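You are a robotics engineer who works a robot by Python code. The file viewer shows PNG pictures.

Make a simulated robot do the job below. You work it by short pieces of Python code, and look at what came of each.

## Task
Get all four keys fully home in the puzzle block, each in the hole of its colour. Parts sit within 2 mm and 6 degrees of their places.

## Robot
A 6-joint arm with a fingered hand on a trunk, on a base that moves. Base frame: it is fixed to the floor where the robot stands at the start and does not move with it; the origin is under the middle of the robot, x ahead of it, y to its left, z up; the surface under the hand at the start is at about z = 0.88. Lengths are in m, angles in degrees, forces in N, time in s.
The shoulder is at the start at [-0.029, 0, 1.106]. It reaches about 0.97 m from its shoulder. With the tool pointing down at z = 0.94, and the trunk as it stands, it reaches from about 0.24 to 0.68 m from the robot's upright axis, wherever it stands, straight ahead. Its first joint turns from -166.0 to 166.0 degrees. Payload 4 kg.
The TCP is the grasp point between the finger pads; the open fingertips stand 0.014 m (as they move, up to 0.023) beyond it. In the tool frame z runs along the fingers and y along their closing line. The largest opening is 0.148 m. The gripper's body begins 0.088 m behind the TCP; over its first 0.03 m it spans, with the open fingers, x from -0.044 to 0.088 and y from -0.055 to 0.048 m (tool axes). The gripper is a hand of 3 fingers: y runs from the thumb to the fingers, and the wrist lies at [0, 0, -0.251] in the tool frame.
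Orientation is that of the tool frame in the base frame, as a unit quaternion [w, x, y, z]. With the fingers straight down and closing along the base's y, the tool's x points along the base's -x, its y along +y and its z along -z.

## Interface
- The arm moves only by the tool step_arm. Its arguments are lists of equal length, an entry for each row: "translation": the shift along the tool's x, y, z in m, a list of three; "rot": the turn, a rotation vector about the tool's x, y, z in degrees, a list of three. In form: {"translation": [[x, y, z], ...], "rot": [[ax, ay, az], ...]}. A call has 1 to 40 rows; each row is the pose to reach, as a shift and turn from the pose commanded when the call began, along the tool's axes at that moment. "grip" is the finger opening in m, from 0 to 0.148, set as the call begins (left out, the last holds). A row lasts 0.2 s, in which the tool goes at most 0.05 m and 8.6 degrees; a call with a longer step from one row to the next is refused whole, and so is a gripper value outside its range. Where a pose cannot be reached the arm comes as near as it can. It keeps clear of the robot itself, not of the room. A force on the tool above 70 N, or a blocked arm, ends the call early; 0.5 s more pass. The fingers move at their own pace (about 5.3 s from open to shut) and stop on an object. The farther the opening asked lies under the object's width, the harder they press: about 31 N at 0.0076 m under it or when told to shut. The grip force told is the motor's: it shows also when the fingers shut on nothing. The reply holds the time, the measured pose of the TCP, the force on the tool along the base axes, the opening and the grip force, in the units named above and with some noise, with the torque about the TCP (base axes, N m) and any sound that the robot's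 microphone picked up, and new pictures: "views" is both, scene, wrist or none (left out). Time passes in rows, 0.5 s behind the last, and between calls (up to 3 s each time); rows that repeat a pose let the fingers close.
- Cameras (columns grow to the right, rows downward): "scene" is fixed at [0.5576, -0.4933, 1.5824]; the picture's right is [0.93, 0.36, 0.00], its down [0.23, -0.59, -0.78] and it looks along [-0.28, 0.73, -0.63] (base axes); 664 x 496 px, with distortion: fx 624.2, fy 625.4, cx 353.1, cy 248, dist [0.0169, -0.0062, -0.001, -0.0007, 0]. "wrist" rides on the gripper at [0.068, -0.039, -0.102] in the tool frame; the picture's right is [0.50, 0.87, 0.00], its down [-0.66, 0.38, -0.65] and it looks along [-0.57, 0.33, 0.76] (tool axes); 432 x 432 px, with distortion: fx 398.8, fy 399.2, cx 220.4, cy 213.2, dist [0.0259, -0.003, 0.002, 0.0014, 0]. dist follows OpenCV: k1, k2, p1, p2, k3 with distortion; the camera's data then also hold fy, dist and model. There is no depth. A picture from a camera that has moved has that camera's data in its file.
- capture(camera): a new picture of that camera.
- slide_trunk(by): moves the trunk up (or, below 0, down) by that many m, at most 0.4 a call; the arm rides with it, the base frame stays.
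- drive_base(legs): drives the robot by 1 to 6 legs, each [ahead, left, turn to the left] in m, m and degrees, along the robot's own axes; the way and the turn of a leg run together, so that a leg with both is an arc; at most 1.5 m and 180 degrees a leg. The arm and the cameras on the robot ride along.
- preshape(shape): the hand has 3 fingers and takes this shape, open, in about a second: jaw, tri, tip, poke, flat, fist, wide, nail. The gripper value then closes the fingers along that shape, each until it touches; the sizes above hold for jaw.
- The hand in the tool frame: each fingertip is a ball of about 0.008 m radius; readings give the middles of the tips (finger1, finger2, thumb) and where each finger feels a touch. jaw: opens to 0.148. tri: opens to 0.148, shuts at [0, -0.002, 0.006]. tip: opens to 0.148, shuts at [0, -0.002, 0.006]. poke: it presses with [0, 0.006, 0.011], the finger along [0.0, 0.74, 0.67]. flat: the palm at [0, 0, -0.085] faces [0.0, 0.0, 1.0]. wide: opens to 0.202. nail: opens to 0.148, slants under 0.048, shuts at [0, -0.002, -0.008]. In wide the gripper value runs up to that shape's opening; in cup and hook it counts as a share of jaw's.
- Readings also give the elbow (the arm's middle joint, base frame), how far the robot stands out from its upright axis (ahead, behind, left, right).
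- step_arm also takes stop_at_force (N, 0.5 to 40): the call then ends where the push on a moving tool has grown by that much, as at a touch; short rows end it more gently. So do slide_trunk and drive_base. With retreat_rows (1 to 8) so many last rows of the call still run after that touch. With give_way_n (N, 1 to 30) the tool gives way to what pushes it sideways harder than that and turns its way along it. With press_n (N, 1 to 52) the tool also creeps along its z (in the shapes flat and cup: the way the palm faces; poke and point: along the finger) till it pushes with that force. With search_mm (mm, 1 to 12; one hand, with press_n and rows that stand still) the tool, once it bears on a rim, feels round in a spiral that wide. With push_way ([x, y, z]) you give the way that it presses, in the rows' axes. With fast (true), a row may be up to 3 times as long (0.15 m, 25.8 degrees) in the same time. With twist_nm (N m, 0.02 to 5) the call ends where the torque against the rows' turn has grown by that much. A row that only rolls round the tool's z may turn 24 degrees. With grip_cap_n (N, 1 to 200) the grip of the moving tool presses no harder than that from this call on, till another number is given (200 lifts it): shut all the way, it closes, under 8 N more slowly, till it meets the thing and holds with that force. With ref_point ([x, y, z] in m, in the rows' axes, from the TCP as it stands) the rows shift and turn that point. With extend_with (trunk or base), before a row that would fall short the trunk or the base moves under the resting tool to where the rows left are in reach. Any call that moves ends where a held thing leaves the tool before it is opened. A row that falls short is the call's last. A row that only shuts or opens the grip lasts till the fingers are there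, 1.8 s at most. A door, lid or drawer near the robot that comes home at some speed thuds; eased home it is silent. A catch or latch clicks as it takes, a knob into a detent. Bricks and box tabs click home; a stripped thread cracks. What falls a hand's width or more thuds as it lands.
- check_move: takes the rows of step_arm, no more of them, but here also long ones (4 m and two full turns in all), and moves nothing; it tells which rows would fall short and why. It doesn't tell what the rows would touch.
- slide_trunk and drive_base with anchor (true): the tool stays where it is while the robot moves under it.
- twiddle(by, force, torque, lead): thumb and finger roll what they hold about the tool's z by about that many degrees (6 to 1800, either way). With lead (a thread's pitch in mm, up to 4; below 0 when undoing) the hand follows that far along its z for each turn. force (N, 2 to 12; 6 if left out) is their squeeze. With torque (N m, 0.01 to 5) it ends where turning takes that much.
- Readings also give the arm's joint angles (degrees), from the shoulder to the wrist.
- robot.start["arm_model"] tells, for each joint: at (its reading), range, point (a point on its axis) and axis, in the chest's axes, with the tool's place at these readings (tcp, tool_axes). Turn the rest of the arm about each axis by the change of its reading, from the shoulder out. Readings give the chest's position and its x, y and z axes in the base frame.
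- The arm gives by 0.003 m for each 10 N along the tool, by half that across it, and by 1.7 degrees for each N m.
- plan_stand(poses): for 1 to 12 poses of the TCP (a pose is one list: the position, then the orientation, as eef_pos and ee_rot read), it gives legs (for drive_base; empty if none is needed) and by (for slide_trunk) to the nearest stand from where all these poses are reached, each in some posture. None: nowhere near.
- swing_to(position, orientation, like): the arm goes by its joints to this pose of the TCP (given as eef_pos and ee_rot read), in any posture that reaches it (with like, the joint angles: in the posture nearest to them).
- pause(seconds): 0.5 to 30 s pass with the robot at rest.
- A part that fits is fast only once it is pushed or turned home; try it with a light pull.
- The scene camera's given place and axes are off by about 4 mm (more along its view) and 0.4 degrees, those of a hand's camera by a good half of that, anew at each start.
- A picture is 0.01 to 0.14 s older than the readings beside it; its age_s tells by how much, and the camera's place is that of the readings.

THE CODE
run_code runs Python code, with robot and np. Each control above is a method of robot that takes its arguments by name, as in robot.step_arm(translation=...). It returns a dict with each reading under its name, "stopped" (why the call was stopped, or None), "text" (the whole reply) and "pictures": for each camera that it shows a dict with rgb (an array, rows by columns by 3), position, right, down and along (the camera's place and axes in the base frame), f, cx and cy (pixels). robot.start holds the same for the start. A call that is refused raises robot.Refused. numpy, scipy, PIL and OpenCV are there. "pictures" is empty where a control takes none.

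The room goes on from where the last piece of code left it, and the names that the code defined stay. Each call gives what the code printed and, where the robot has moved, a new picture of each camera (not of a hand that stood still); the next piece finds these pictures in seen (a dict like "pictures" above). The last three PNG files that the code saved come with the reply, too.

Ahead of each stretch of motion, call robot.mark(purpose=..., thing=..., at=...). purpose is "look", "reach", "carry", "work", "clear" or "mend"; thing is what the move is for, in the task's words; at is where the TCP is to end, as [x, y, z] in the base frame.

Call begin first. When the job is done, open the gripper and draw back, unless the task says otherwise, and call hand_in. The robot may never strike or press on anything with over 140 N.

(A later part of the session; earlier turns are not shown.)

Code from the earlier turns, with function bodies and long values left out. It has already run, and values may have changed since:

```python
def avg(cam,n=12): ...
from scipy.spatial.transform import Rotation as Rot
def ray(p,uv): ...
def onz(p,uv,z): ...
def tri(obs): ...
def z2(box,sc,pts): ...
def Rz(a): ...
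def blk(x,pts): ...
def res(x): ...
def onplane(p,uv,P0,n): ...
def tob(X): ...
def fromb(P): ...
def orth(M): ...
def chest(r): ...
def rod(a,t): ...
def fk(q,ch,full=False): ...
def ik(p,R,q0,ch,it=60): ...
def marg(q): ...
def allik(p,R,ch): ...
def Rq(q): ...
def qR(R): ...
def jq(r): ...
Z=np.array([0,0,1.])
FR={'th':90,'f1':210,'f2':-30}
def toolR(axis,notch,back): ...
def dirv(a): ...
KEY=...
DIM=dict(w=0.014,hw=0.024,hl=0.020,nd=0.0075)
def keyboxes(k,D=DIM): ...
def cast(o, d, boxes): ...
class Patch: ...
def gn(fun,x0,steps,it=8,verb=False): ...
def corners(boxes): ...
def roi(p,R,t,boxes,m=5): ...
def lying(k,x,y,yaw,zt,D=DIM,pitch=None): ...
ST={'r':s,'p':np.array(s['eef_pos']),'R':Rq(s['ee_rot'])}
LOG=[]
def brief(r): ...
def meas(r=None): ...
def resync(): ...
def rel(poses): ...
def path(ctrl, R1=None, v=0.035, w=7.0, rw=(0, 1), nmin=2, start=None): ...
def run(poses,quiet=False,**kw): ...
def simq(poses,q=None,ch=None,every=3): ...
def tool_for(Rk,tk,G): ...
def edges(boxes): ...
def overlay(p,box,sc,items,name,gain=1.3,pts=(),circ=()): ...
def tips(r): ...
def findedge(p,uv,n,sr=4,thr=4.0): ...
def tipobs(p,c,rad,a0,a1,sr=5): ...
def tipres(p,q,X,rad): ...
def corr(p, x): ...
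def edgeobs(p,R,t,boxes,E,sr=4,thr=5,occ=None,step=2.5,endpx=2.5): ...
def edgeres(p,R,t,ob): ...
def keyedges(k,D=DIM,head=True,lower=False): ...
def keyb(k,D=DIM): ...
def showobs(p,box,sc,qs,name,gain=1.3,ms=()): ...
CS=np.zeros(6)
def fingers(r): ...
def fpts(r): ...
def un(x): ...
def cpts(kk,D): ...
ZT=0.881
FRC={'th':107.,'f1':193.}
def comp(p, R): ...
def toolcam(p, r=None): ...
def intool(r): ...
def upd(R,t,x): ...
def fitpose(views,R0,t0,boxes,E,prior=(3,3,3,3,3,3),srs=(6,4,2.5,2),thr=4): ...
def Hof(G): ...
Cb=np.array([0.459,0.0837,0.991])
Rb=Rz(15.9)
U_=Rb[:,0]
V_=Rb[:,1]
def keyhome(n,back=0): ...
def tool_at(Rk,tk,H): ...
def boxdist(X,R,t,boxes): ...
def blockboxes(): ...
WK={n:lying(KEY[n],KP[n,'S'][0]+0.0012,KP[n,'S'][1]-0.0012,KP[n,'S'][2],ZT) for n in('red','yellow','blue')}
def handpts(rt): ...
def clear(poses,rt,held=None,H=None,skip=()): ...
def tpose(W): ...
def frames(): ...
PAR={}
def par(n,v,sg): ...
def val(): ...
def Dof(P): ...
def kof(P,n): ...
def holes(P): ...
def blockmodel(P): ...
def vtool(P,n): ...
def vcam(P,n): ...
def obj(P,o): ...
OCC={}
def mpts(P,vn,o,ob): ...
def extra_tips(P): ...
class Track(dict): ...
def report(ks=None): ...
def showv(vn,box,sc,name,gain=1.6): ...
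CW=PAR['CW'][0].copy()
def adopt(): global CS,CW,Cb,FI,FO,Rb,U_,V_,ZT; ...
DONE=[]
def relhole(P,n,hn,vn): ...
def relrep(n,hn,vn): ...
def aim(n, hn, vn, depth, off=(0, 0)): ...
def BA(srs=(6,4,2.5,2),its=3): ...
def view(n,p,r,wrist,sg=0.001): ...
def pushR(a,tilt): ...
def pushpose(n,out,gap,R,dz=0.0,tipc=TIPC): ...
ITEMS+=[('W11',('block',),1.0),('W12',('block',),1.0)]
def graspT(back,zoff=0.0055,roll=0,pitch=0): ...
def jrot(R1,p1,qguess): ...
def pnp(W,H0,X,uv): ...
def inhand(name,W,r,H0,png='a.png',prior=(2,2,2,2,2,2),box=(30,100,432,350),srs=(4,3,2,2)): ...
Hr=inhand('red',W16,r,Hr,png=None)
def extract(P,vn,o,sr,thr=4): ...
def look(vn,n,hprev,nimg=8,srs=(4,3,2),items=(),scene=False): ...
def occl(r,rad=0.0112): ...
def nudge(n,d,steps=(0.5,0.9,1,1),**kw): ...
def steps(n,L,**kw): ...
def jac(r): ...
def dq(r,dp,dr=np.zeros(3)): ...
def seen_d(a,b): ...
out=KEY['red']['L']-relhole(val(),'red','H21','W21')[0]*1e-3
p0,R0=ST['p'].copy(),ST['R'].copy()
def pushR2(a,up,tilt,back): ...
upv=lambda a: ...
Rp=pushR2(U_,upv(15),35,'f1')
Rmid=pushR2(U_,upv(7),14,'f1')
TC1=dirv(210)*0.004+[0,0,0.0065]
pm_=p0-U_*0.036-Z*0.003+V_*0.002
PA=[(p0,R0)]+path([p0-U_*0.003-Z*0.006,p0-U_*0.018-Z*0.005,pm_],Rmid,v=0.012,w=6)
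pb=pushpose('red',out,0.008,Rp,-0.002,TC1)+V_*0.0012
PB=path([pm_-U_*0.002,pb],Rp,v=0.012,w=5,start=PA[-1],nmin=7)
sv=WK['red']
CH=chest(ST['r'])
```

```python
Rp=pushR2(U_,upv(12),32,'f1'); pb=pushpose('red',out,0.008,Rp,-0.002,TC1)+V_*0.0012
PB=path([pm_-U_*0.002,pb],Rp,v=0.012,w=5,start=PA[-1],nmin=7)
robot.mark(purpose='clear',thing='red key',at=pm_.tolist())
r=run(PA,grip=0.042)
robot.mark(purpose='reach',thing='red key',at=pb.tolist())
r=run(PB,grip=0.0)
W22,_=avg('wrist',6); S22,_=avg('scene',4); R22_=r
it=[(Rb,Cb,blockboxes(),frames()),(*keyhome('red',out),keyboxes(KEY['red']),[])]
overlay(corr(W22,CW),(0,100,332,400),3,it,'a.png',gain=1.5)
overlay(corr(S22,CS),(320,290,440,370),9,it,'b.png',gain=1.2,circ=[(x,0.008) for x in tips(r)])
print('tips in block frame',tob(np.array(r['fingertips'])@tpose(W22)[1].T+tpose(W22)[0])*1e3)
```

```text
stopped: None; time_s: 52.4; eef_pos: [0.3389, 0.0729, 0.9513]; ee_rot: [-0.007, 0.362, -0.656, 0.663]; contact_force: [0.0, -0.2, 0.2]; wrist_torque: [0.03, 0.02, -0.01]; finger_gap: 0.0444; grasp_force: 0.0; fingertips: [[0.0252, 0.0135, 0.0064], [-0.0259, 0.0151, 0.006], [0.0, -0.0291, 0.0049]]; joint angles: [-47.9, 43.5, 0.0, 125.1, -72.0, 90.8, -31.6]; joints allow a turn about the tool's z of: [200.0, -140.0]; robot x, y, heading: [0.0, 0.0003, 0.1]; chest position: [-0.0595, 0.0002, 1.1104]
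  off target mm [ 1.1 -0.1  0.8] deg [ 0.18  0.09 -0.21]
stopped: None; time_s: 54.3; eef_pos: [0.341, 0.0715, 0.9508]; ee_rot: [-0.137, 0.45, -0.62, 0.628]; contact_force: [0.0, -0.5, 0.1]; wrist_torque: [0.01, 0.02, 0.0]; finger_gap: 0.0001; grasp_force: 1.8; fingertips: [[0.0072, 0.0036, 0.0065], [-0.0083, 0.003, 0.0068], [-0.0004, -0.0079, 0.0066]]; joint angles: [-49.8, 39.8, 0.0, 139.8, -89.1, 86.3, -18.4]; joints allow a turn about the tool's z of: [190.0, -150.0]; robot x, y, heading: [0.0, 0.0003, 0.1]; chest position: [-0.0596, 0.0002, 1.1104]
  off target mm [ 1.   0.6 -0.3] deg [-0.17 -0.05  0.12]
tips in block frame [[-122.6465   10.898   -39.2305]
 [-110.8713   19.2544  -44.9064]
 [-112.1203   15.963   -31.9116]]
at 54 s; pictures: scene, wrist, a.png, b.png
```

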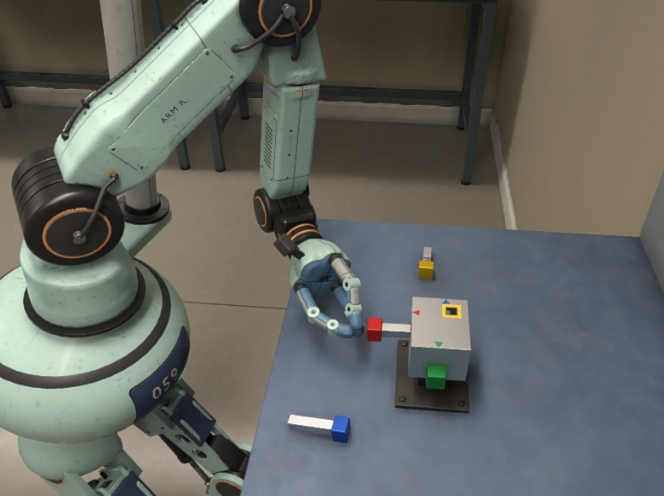

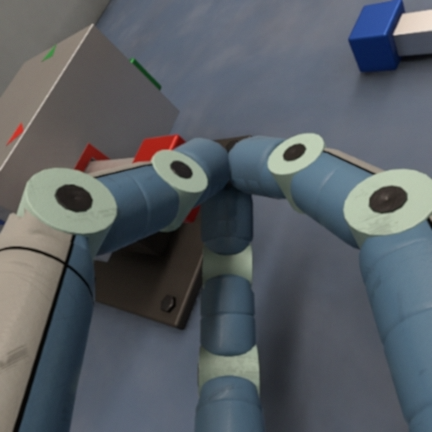

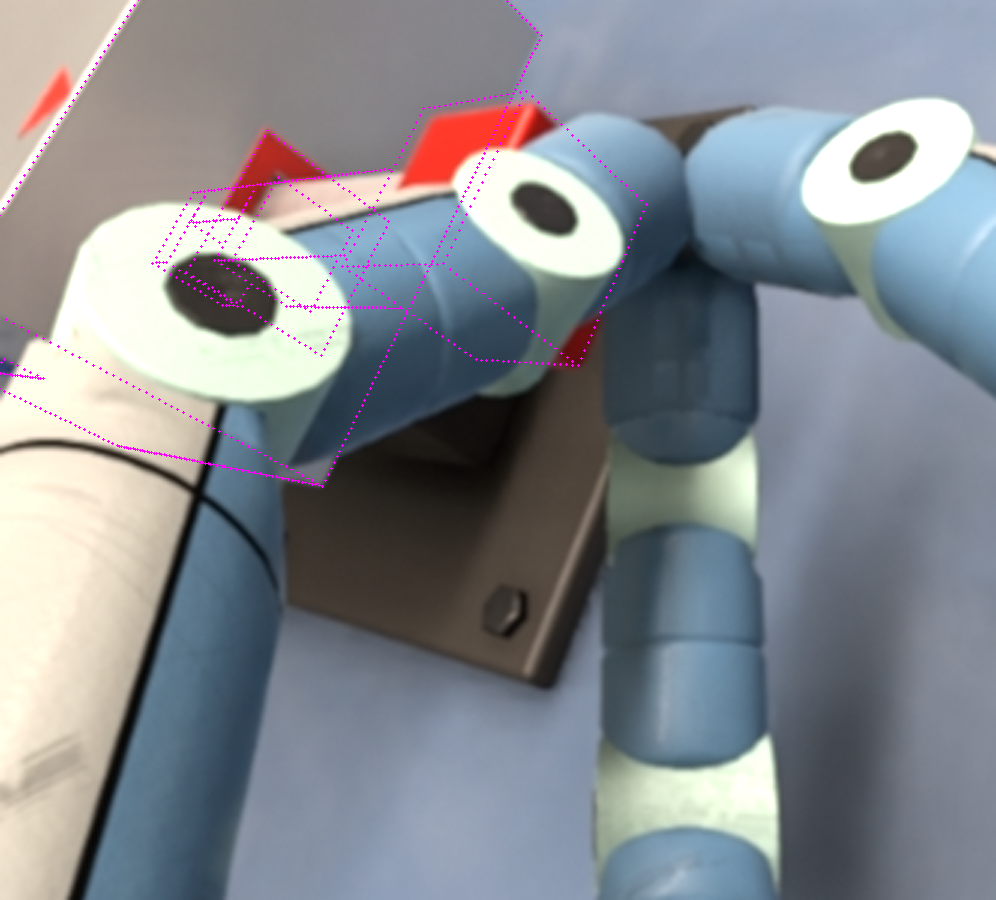

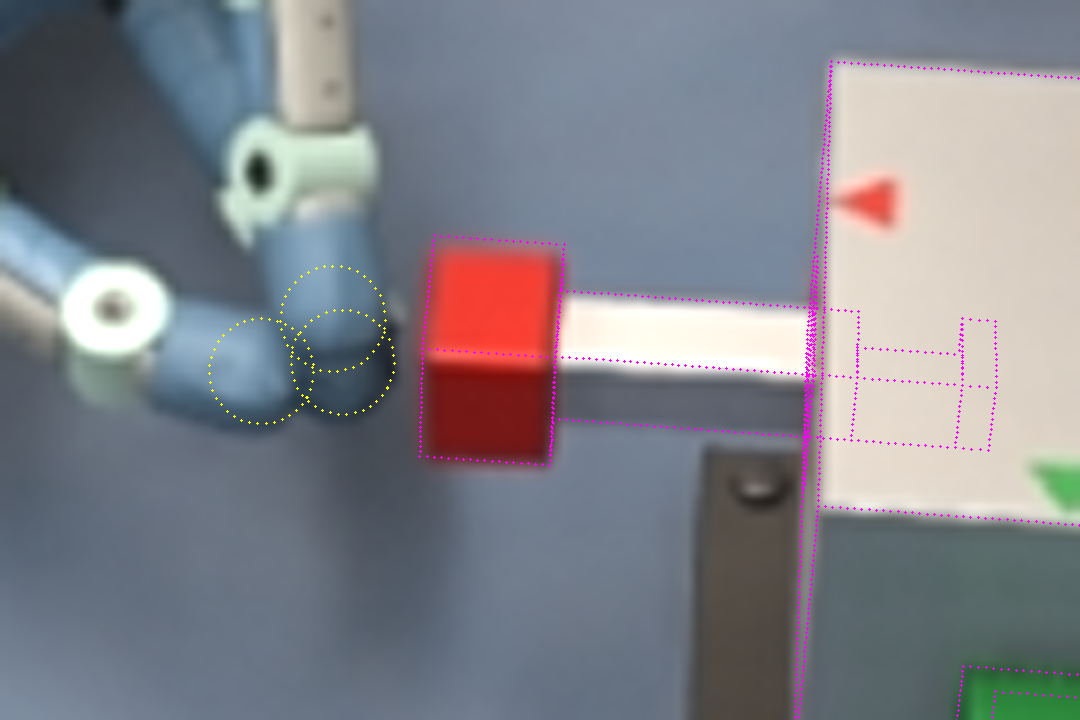

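```python
outs=[out+0.003,out-0.001,out-0.005,out-0.01,out-0.015,out-0.02,out-0.025,0.009,0.006,0.003,0.0,-0.002,-0.004,-0.006,-0.008,-0.009]
PP=[(pushpose('red',o,0,Rp,np.interp(out-o,[0,0.03],[-0.002,-0.0005]),TC1)+V_*np.interp(out-o,[0,0.03],[0.0005,0.0015]),Rp) for o in outs]
robot.mark(purpose='work',thing='red key',at=pushpose('red',0,0,Rp,0,TC1).tolist())
r=run(PP,stop_at_force=8)
W23,_=avg('wrist',6); S23,_=avg('scene',4); R23_=r
print('tips in block frame',tob(np.array(r['fingertips'])@tpose(W23)[1].T+tpose(W23)[0])*1e3)
it=[(Rb,Cb,blockboxes(),frames()),(*keyhome('red',0),keyboxes(KEY['red'])[:1],[]),(*keyhome('green',0),keyboxes(KEY['green'])[:1],[])]
overlay(corr(W23,CW),(50,0,332,300),3.5,it,'a.png',gain=1.5)
overlay(corr(S23,CS),(360,290,480,400),9,it,'b.png',gain=1.2)
```

```text
stopped: stopped in row 14: the force on the tool changed by as much as was asked; the commanded pose now lies on the row's line, as far along as the tool got; time_s: 57.7; eef_pos: [0.386, 0.0834, 0.9534]; ee_rot: [-0.134, 0.448, -0.621, 0.629]; contact_force: [-3.0, -1.0, 1.7]; wrist_torque: [0.01, 0.03, 0.04]; finger_gap: 0.0001; grasp_force: 23.2; fingertips: [[0.0055, 0.004, 0.0061], [-0.0051, 0.004, 0.0062], [-0.0008, -0.0032, 0.0046]]; joint angles: [-45.4, 39.5, 0.0, 133.0, -92.7, 85.9, -25.6]; joints allow a turn about the tool's z of: [190.0, -140.0]; robot x, y, heading: [0.0001, 0.0003, 0.1]; chest position: [-0.0598, 0.0001, 1.1104]; stopped in row 14: the force on the tool changed by as much as was asked; the commanded pose now lies on the row's line, as far along as the tool got
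  off target mm [-7.8 -2.8  0.8] deg [-0.29 -0.02 -0.3 ]
tips in block frame [[-73.1341  10.2883 -38.681 ]
 [-65.2723  16.0011 -42.9148]
 [-66.2108  15.5668 -34.4401]]
at 58 s; pictures: scene, wrist, a.png, b.png
```

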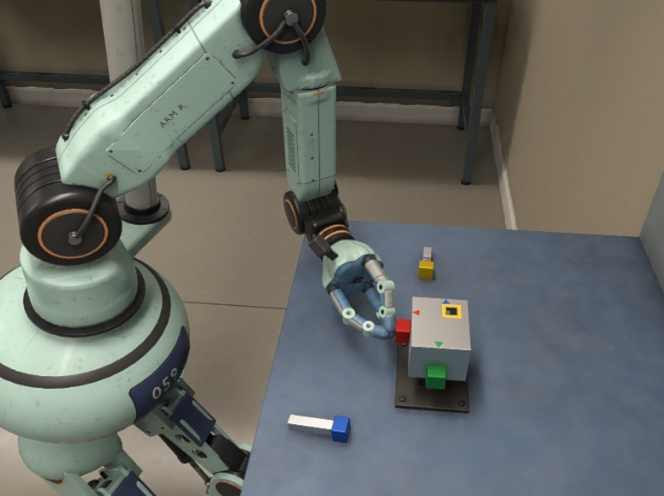

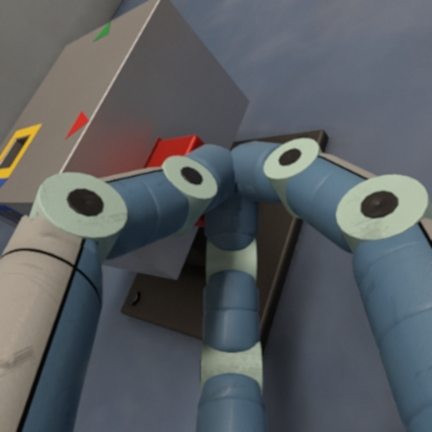

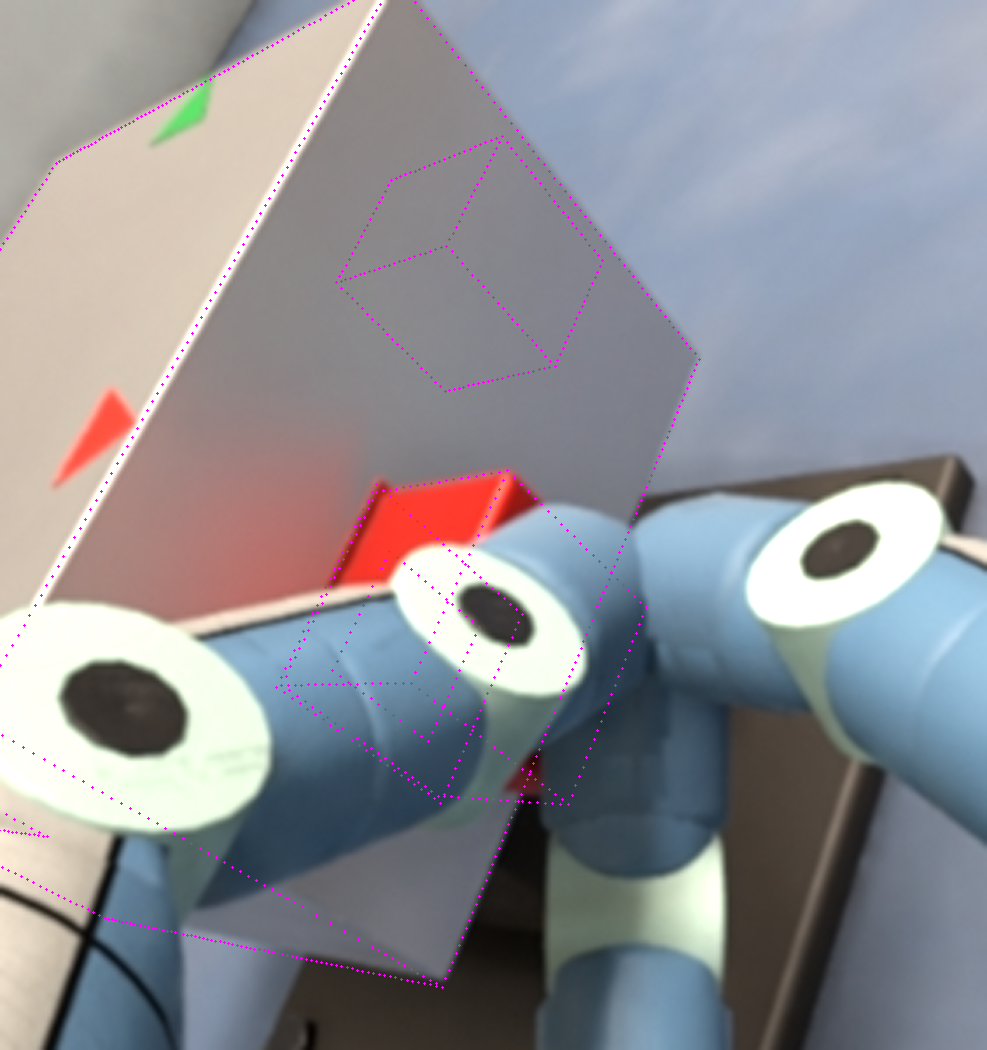

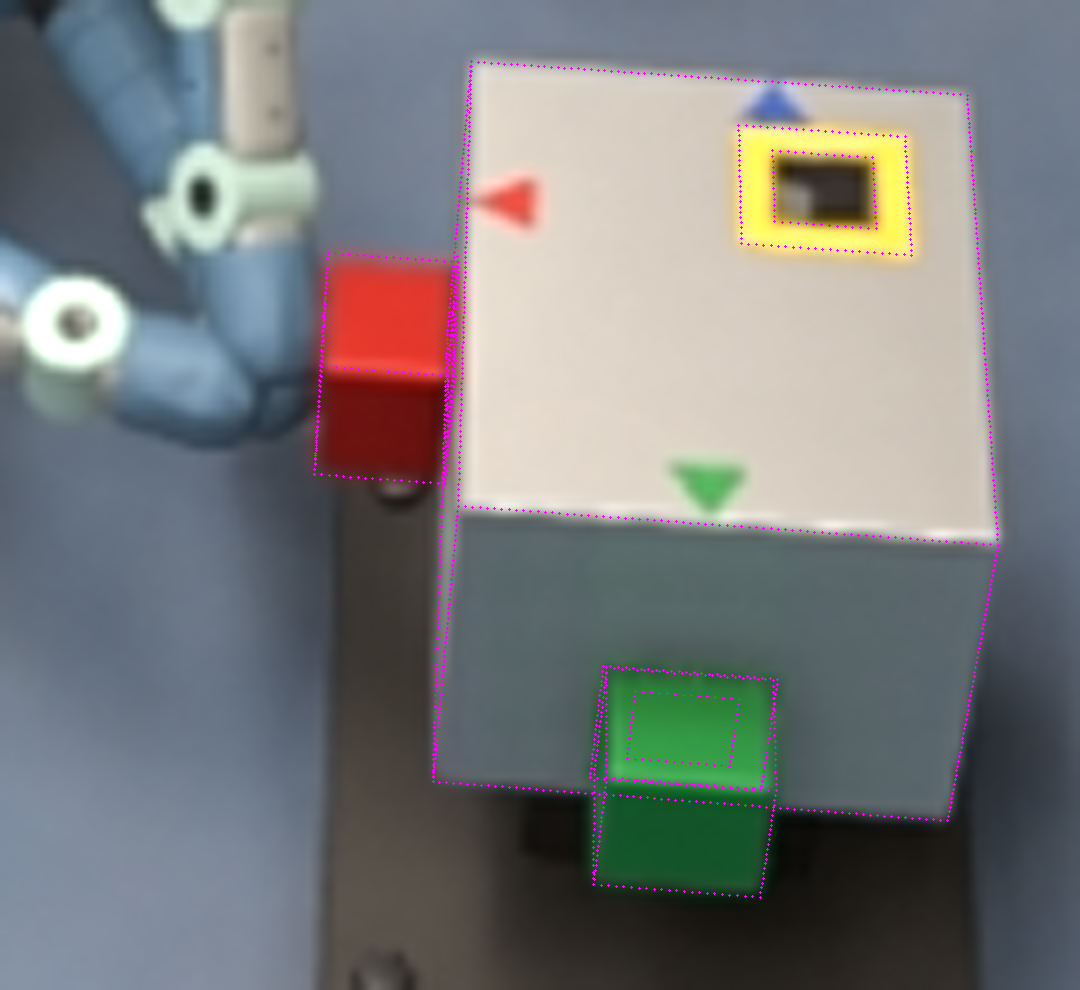

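```python
DONE.append('red')
view('W23',W23,R23_,True); OCC['W23']=[(*keyhome('red',0),keyboxes(KEY['red'])[:1])]; ITEMS.append(('W23',('block',),0.7)); BA((3,2)); adopt(); report(['B','hy','hr','hg','hb','lyellow','BD'])
CH=chest(ST['r']); Gy=graspT('f1',0.0075,pitch=-15); pg,Rg=tool_for(*WK['yellow'],Gy); Gb=graspT('f1',0.0055)
for sh in([-0.10,0,0],[-0.12,0,0],[-0.14,0,0],[-0.12,0.03,0],[-0.11,0.05,0]):
    ch=(CH[0]+sh,CH[1]); best=lambda L:max(L,key=lambda a:a[1]-100*(abs(a[0][3])>120))
    print(sh,best(allik(pg,Rg,ch)),best(allik(*tool_at(*keyhome('yellow',KEY['yellow']['L']),Hof(Gy)),ch)),best(allik(*tool_for(*WK['blue'],Gb),ch)),best(allik(*tool_at(*keyhome('blue',KEY['blue']['L']),Hof(Gb)),ch)))
print(ST['r']['stands out'])
```

```text
[('W21', ('hand', 'red'), 163, 0.2), ('S21', ('hand', 'red'), 40, 0.3), ('W23', ('block',), 231, 0.15)]
B [ 0.4602  0.0841  0.9893 15.6239] +- [0.0003 0.0003 0.0004 0.0693]
hy [0.0153 0.0221] +- [0.0003 0.0003]
hr [ 0.015  -0.0368] +- [0.0001 0.0001]
hg [-0.0024 -0.0438] +- [0.0001 0.0001]
hb [ 0.0084 -0.0142] +- [0.0016 0.0012]
lyellow [  0.3891   0.2968 102.6377] +- [0.0006 0.0006 0.7783]
BD [0.075 0.09  0.06 ] +- [0.0002 0.0002 0.0001]
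[-0.1, 0, 0] (array([-26.,  38.,  84.,   7.,  48., 175.]), -3) (array([ -7.,  19., 132., -10., -54.,  80.]), 15) (array([  7.,  25., 108.,   4.,  34.,  58.]), 39) (array([-20.,  34.,  76.,  -3.,  62.,  -8.]), 53)
[-0.12, 0, 0] (array([-25.,  41.,  79.,   7.,  51., 175.]), -3) (array([ -6.,  20., 129., -11., -52.,  81.]), 18) (array([  7.,  28., 104.,   4.,  36.,  59.]), 43) (array([-19.,  37.,  70.,  -3.,  65.,  -9.]), 50)
[-0.14, 0, 0] (array([-24.,  43.,  74.,   7.,  54., 174.]), -2) (array([ -6.,  22., 125., -12., -50.,  81.]), 22) (array([ 6., 30., 99.,  4., 38., 59.]), 48) (array([-18.,  40.,  64.,  -3.,  68.,  -9.]), 47)
[-0.12, 0.03, 0] (array([-22.,  39.,  82.,   8.,  50., 171.]), 1) (array([ -2.,  20., 129., -17., -53.,  83.]), 18) (array([ 10.,  28., 103.,   5.,  36.,  54.]), 44) (array([-16.,  35.,  73.,  -3.,  64., -11.]), 51)
[-0.11, 0.05, 0] (array([-21.,  37.,  87.,   8.,  48., 169.]), 3) (array([  1.,  19., 131., -20., -55.,  85.]), 16) (array([ 13.,  28., 104.,   6.,  36.,  51.]), 43) (array([-15.,  33.,  77.,  -2.,  62., -13.]), 53)
[0.405, 0.289, 0.339, 0.26]
at 58 s; pictures: none, as the robot has not moved
```

```python
robot.mark(purpose='clear',thing='red key',at=(meas()[0]+[-0.11,0.05,0]).tolist())
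r=robot.drive_base(legs=[[-0.11,0.05,0]]); ST['r']=r; LOG.append(r); brief(r); resync()
W24,_=avg('wrist',6); S24,_=avg('scene',4); R24_=r; print(S24['position'],S24['along'])
it=[(Rb,Cb,blockboxes(),frames()),(*keyhome('red',0),keyboxes(KEY['red'])[:1],[]),(*keyhome('green',0),keyboxes(KEY['green'])[:1],[]),(*WK['blue'],keyboxes(KEY['blue']),[])]
overlay(corr(W24,CW),(0,0,432,300),3,it,'a.png',gain=1.3)
overlay(corr(S24,CS),(230,200,480,400),5,it,'b.png',gain=1.2,circ=[(x,0.008) for x in tips(r)])
```

```text
stopped: None; time_s: 59.4; eef_pos: [0.2784, 0.1317, 0.9533]; ee_rot: [-0.136, 0.448, -0.623, 0.626]; contact_force: [-0.2, -0.1, -0.2]; wrist_torque: [0.01, -0.03, -0.01]; finger_gap: 0.0005; grasp_force: 3.1; fingertips: [[0.0055, 0.0039, 0.0069], [-0.0075, 0.0037, 0.0061], [0.0, -0.0069, 0.0058]]; joint angles: [-45.3, 39.4, 0.0, 133.2, -92.9, 85.8, -25.1]; robot x, y, heading: [-0.1092, 0.0429, 0.0]; chest position: [-0.1675, 0.0508, 1.1091]
[ 0.5576 -0.4933  1.5824] [-0.2783  0.7258 -0.6291]
at 59 s; pictures: scene, wrist, a.png, b.png
```

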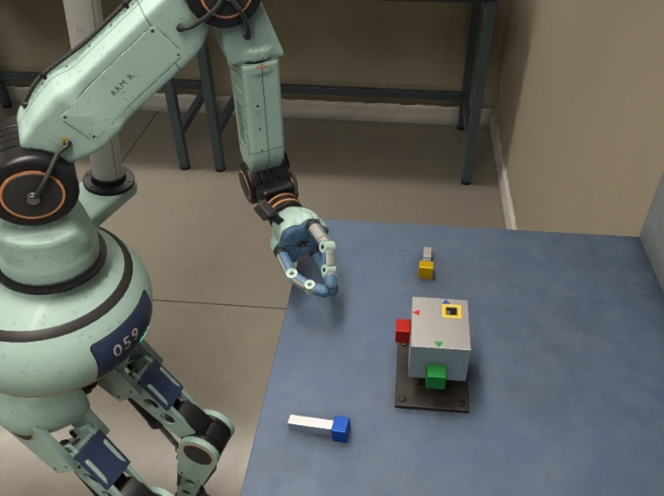

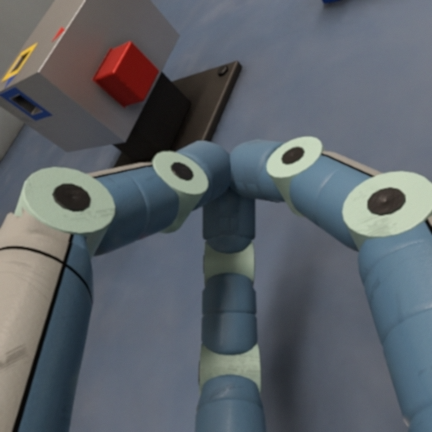

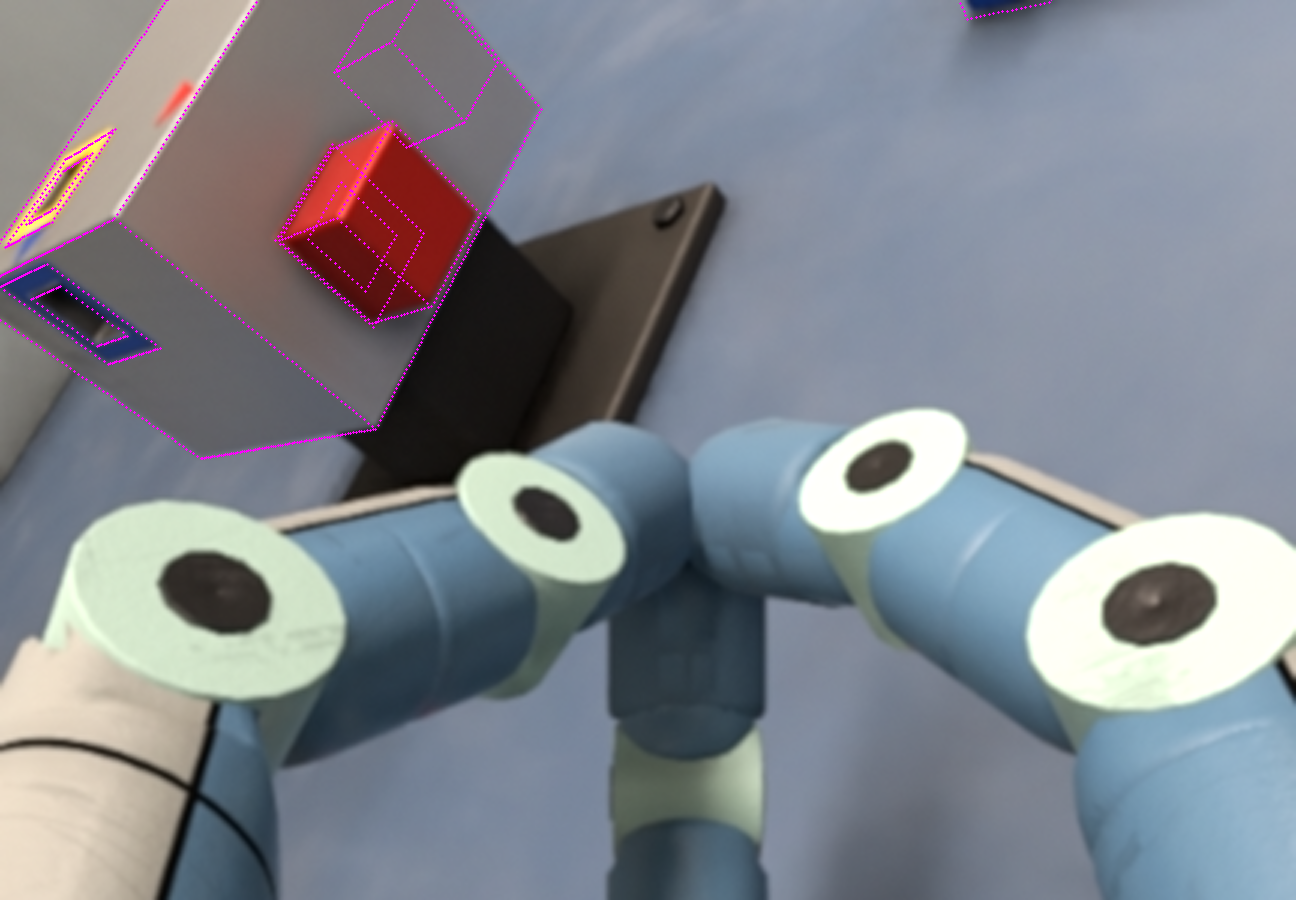

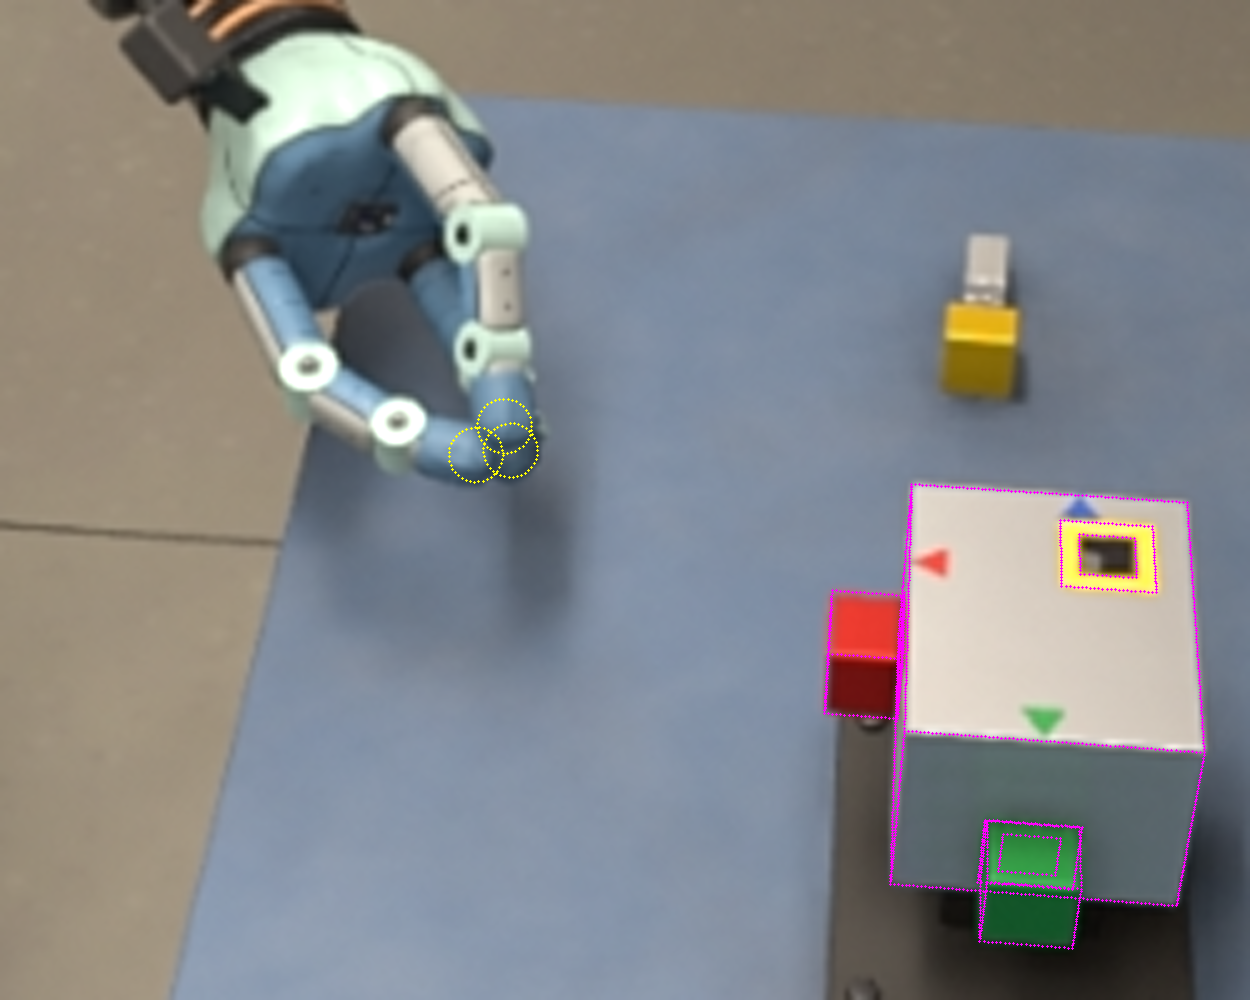

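```python
view('W24',W24,R24_,True); OCC['W24']=[(*keyhome('red',0),keyboxes(KEY['red'])[:1])]; ITEMS.append(('W24',('block',),1.0)); BA((3,2)); adopt(); report(['B','hy','hb','vW24'])
ST['p'],ST['R']=vtool(val(),'W24'); pg,Rg=tool_for(*WK['yellow'],Gy); ph=pg+Z*0.04
PP=path([ST['p']+[0.03,0.03,0.05],ph+Z*0.07,ph],jrot(Rg,ph,[-21,37,87,8,48,165]),v=0.03,w=8.2)
print(len(PP)); q=simq(PP); simq([(pg,Rg)],q); clear(PP,0.028); ck=robot.check_move(**rel(PP+[(pg,Rg)]))['text']; print(ck)
if ck.startswith('every row'):
    robot.mark(purpose='reach',thing='yellow key',at=pg.tolist())
    r=run(PP,grip=0.042)
    W25,_=avg('wrist',8); R25_=r
    view('W25',W25,r,True); ITEMS.append(('W25',('lie','yellow'),1)); BA((6,4,3,2)); adopt(); report(['lyellow','kyellow','vW25','ZT'])
    showv('W25',(80,20,320,260),4,'a.png',1.2)
```

```text
[('S21', ('hand', 'red'), 40, 0.3), ('W23', ('block',), 232, 0.15), ('W24', ('block',), 268, 0.24)]
B [ 0.4602  0.0841  0.9892 15.6472] +- [0.0003 0.0003 0.0004 0.065 ]
hy [0.0154 0.022 ] +- [0.0002 0.0002]
hb [ 0.0087 -0.014 ] +- [0.0003 0.0002]
vW24 [-0.0002  0.0003  0.0001  0.0073  0.0364 -0.0032] +- [0.0005 0.0004 0.0004 0.0552 0.0551 0.0542]
joints [-45.  39. 133. -93.  86. -25.] [-21.  33.  86.   8.  52. 170.] 6.330807600048593e-06
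39
0 [0.278 0.134 0.954] [-45.  39. 132. -92.  85. -24.] dq 1 e 0.0
3 [0.286 0.143 0.965] [-45.  37. 125. -82.  84. -15.] dq 4 e 0.0
6 [0.296 0.155 0.974] [-44.  36. 115. -72.  85.  -4.] dq 4 e 0.0
9 [0.307 0.17  0.982] [-43.  37. 105. -63.  86.   8.] dq 4 e 0.0
12 [0.319 0.186 0.987] [-41.  38.  95. -54.  88.  22.] dq 5 e 0.0
15 [0.332 0.203 0.99 ] [-39.  40.  85. -46.  91.  38.] dq 5 e 0.0
18 [0.344 0.22  0.991] [-36.  41.  77. -38.  92.  54.] dq 6 e 0.0
21 [0.355 0.237 0.99 ] [-34.  42.  70. -31.  92.  72.] dq 6 e 0.0
24 [0.365 0.252 0.986] [-32.  43.  66. -24.  91.  92.] dq 7 e 0.0
27 [0.375 0.266 0.98 ] [-29.  42.  66. -16.  86. 111.] dq 7 e 0.0
30 [0.382 0.277 0.971] [-27.  40.  69. -10.  79. 131.] dq 6 e 0.0
33 [0.387 0.284 0.959] [-24.  37.  75.  -3.  69. 149.] dq 6 e 0.0
36 [0.39  0.288 0.945] [-22.  34.  83.   5.  57. 166.] dq 5 e 0.0
38 [0.39  0.288 0.939] [-21.  33.  86.   8.  52. 170.] dq 1 e 0.0
margin 1.584296232502254
0 [0.39  0.288 0.899] [-21.  36.  87.   8.  48. 169.] dq 4 e 0.0
margin 2.650504614297745
clearance mm,row,pt {'hand-table': (31.0, 0, 59), 'hand-yellow': (20.5, 38, 0)}
would fall short: row 24, 25, 26, 27, 28, 29, 30, 31, 32, 33, 34, 35, 36, 37, 38, 39, 40 (row 24: joint 6 at its end (1 is at the shoulder); short by 0.002 m and 82.0 degrees; another posture of the arm reaches the last pose; with extend_with the robot looks for a place from which the rows are in reach)
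fingertips at the last pose, as now bent (base frame): [[0.388, 0.282, 0.893], [0.383, 0.294, 0.895], [0.396, 0.292, 0.895]]
at 59 s; pictures: scene, wrist
```

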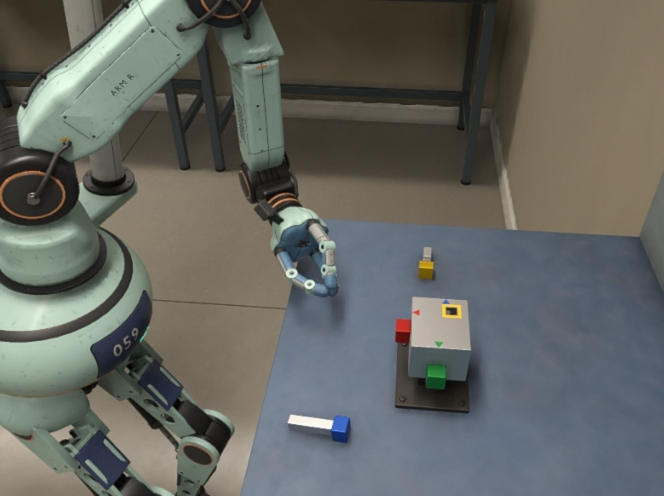

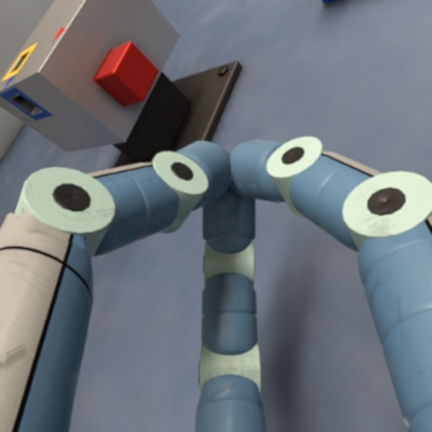

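```python
def rel(poses):
    p0,R0=ST['p'],ST['R']; rot=[]; last=np.zeros(3)
    for p,R in poses:
        v=Rot.from_matrix(R0.T@R).as_rotvec(degrees=True); n=np.linalg.norm(v)
        if n>1:
            v2=v-360*v/n
            if np.linalg.norm(v2-last)<np.linalg.norm(v-last): v=v2
        rot.append(v.tolist()); last=v
    return dict(translation=[((p-p0)@R0).tolist() for p,R in poses],rot=rot)
FRC['f1']=194.5; Gy=graspT('f1',0.0075,pitch=-15); pg,Rg=tool_for(*WK['yellow'],Gy); ph=pg+Z*0.04
print('short angle',np.degrees(Rot.from_matrix(ST['R'].T@Rg).magnitude()))
PP=path([ST['p']+[0.03,0.03,0.05],ph+Z*0.07,ph],jrot(Rg,ph,[-21,37,87,8,48,165]),v=0.03,w=8.3)
print(len(PP),np.linalg.norm(np.diff(rel(PP)['rot'],axis=0),axis=1).round(1)); ck=robot.check_move(**rel(PP+[(pg,Rg)]))['text']; print(ck)
```

```text
short angle 94.64511247400614
joints [-45.  39. 133. -93.  86. -25.] [-21.  33.  86.   8.  52. 169.] 6.355335590780621e-06
39 [ 5.4  8.1  8.1  8.1  8.1  8.1  8.1  8.1  8.1  8.1  8.1  8.1  8.1  8.2  8.2  8.2  8.3  8.3  8.4  8.5  8.6  8.7  8.9  9.2  9.5  9.8 10.3 10.9 11.6 12.4 13.5
 14.7 16.1 17.6 19.3 21.1 15.1  7.8]
every row is in reach
fingertips at the last pose, as now bent (base frame): [[0.389, 0.282, 0.893], [0.383, 0.294, 0.895], [0.396, 0.292, 0.895]]
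at 59 s; pictures: scene, wrist
```

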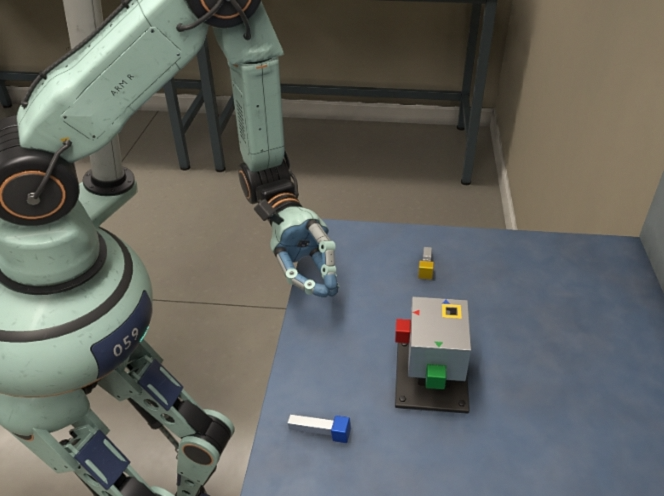

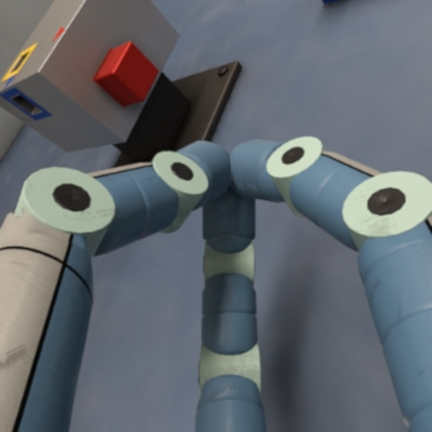

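```python
robot.mark(purpose='reach',thing='yellow key',at=pg.tolist())
try:
    r=run(PP,grip=0.042)
except robot.Refused as e:
    print(e); r=run(PP[:20],grip=0.042); r=run(PP[20:])
W25,_=avg('wrist',8); R25_=r
view('W25',W25,r,True); ITEMS.append(('W25',('lie','yellow'),1)); BA((6,4,3,2)); adopt(); report(['lyellow','kyellow','vW25','ZT'])
showv('W25',(80,20,320,260),4,'a.png',1.2)
```

```text
stopped: None; time_s: 67.5; eef_pos: [0.3878, 0.2892, 0.9398]; ee_rot: [-0.057, 0.851, -0.518, -0.057]; contact_force: [-0.4, 0.1, 0.1]; wrist_torque: [-0.03, 0.01, -0.02]; finger_gap: 0.0431; grasp_force: 0.0; fingertips: [[0.0259, 0.0158, 0.0059], [-0.0262, 0.0153, 0.0065], [0.0, -0.0292, 0.0064]]; joint angles: [-21.0, 32.9, 0.0, 86.1, 7.7, 52.1, 168.7]; joints allow a turn about the tool's z of: [0.0, -340.0]; robot x, y, heading: [-0.1095, 0.0431, 0.0]; chest position: [-0.169, 0.0513, 1.1113]
  off target mm [-1.9  0.7  0.6] deg [0.04 0.15 0.2 ]
[('W23', ('block',), 232, 0.15), ('W24', ('block',), 267, 0.21), ('W25', ('lie', 'yellow'), 179, 0.16)]
lyellow [  0.3893   0.2967 102.4938] +- [0.0005 0.0005 0.1906]
kyellow [0.0488 0.0034 0.0217] +- [0.0011 0.0002 0.0003]
vW25 [-0.0005 -0.      0.0001 -0.0017  0.0071  0.0011] +- [0.0006 0.0006 0.0005 0.0591 0.0595 0.0598]
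ZT [0.8791] +- [0.0005]
at 68 s; pictures: scene, wrist, a.png
```

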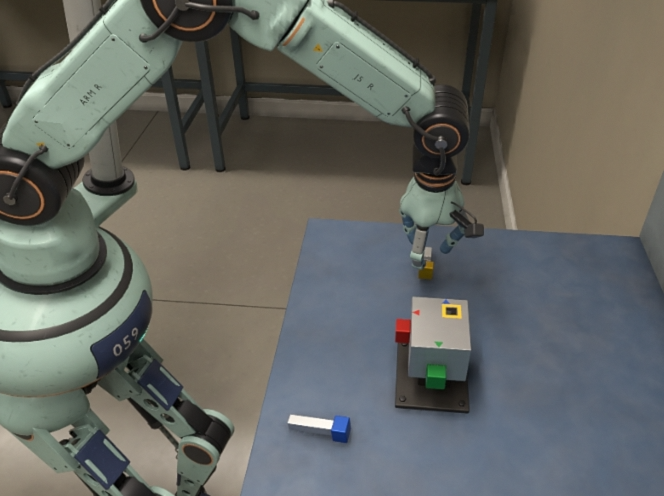

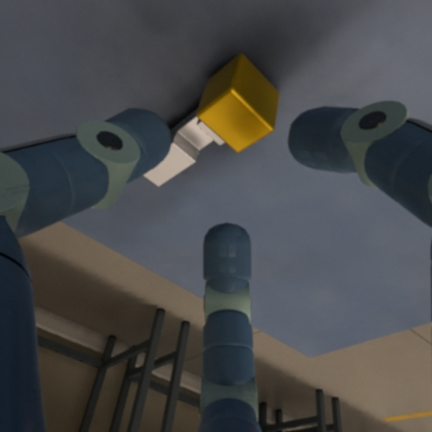

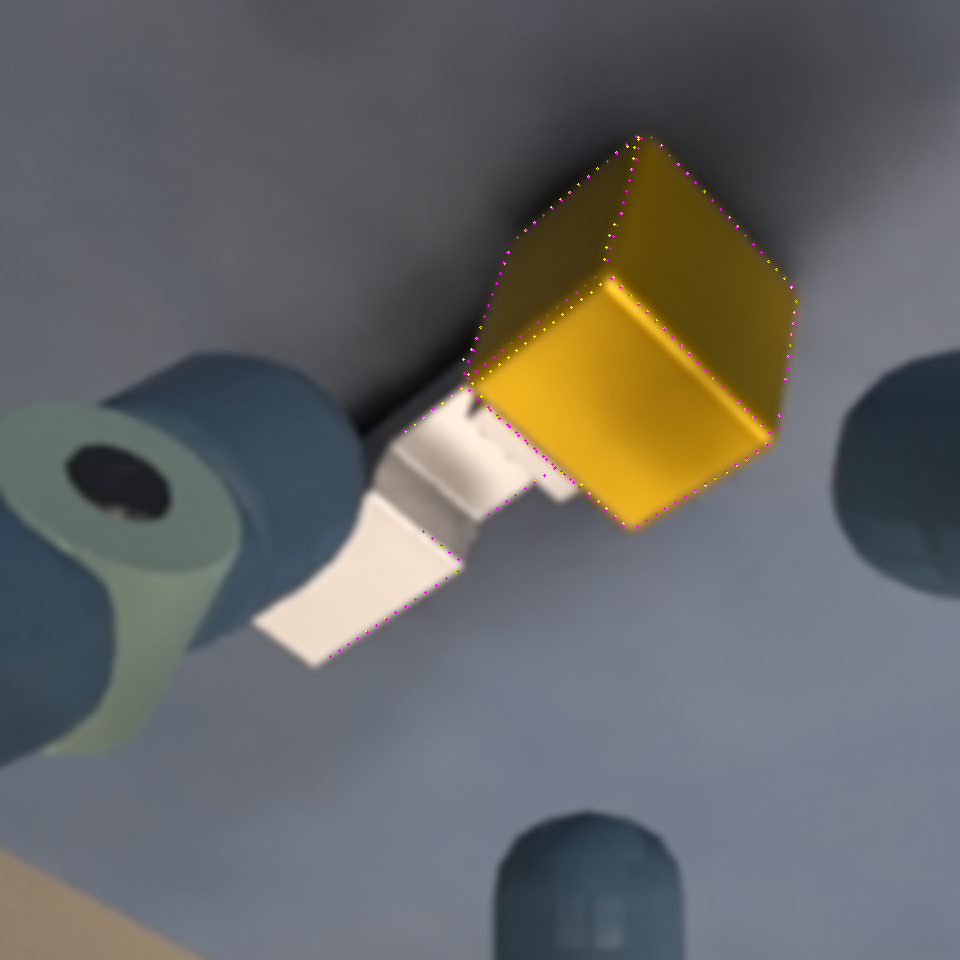

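```python
R_,t_=WK['yellow']; print((onplane(vcam(val(),'W25'),z2((80,20),4,[(561,503),(464,567),(315,668),(250,622)]),t_+R_[:,2]*DIM['w']/2,R_[:,2])-t_)@R_)
PAR['kyellow'][0][1]=PAR['kyellow'][1][1]=0.0065; PAR['kyellow'][2][1]=0.0003
BA((2,2)); adopt(); report(['kyellow'])
ST['p'],ST['R']=vtool(val(),'W25'); pg,Rg=tool_for(*WK['yellow'],Gy); pg=pg+Z*0.0003
robot.mark(purpose='reach',thing='yellow key',at=pg.tolist())
r=run(path([pg+[0,0,0.02],pg],Rg,v=0.012))
W26,_=avg('wrist',4); R26_=r; view('W26',W26,r,True); ITEMS.append(('W26',('lie','yellow'),1)); BA((5,3,2)); adopt(); report(['lyellow','kyellow','vW26'])
pg,Rg=tool_for(*WK['yellow'],Gy); err=pg-vtool(val(),'W26')[0]; print('err',err*1e3)
if np.linalg.norm(err)<0.003:
    r=run([(ST['p']+err*0.7,ST['R'])]*5,grip=0.0,grip_cap_n=20)
    W27,_=avg('wrist',4); R27_=r
    Hy=inhand('yellow',W27,r,upd(*Hof(Gy),np.array([1.2,1.2,0.8,0,0,0])),srs=(6,4,3,2))
```

```text
[[ 0.0064  0.0071  0.0069]
 [ 0.0221  0.007   0.0069]
 [ 0.0505  0.0071  0.0069]
 [ 0.0507 -0.0028  0.0069]]
[('W23', ('block',), 232, 0.15), ('W24', ('block',), 268, 0.21), ('W25', ('lie', 'yellow'), 181, 0.17)]
kyellow [0.0488 0.0065 0.0217] +- [0.0011 0.0002 0.0003]
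stopped: None; time_s: 69.1; eef_pos: [0.3902, 0.2888, 0.9002]; ee_rot: [-0.056, 0.85, -0.521, -0.056]; contact_force: [-0.3, 0.6, 0.1]; wrist_torque: [0.01, -0.01, -0.02]; finger_gap: 0.0431; grasp_force: 0.0; fingertips: [[0.0259, 0.0158, 0.0059], [-0.0262, 0.0153, 0.0065], [0.0, -0.0292, 0.0064]]; joint angles: [-20.8, 36.3, 0.0, 87.1, 8.3, 47.7, 168.1]; joints allow a turn about the tool's z of: [0.0, -340.0]; robot x, y, heading: [-0.1095, 0.0431, 0.0]; chest position: [-0.169, 0.0514, 1.1113]
  off target mm [0.2 0.4 0.7] deg [-0.13  0.13  0.01]
[('W24', ('block',), 267, 0.2), ('W25', ('lie', 'yellow'), 182, 0.23), ('W26', ('lie', 'yellow'), 235, 0.21)]
lyellow [  0.3895   0.2968 102.6078] +- [0.0004 0.0005 0.1268]
kyellow [0.05   0.0064 0.0214] +- [0.0003 0.0001 0.0002]
vW26 [-0.0005 -0.0001 -0.0004 -0.0027  0.0081 -0.0157] +- [0.0005 0.0005 0.0004 0.0577 0.0591 0.0578]
err [ 0.1472 -0.0562  0.092 ]
stopped: None; time_s: 71.3; eef_pos: [0.3903, 0.2889, 0.9002]; ee_rot: [-0.057, 0.85, -0.521, -0.056]; contact_force: [0.0, -0.2, -0.2]; mean force: [0.09, 0.14, 0.13]; wrist_torque: [0.01, -0.02, 0.02]; finger_gap: 0.0218; grasp_force: 19.9; fingertips: [[0.0164, 0.0092, 0.005], [-0.0157, 0.0086, 0.006], [-0.0003, -0.017, 0.0053]]; touch: [[0.0114, 0.0082, 0.006], [-0.0118, 0.0068, 0.0058], [-0.0004, -0.0122, 0.0048]]; joint angles: [-20.8, 36.3, 0.0, 87.1, 8.2, 47.6, 168.2]; joints allow a turn about the tool's z of: [0.0, -340.0]; robot x, y, heading: [-0.1095, 0.0431, 0.0]; chest position: [-0.169, 0.0514, 1.1113]
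  off target mm [0.2 0.5 0.7] deg [-0.03  0.07  0.  ]
in hand: change mm/deg [-0.98  0.24  0.81 -1.75 -4.54  0.71] n 244 med 0.22
at 71 s; pictures: scene, wrist, a.png
```

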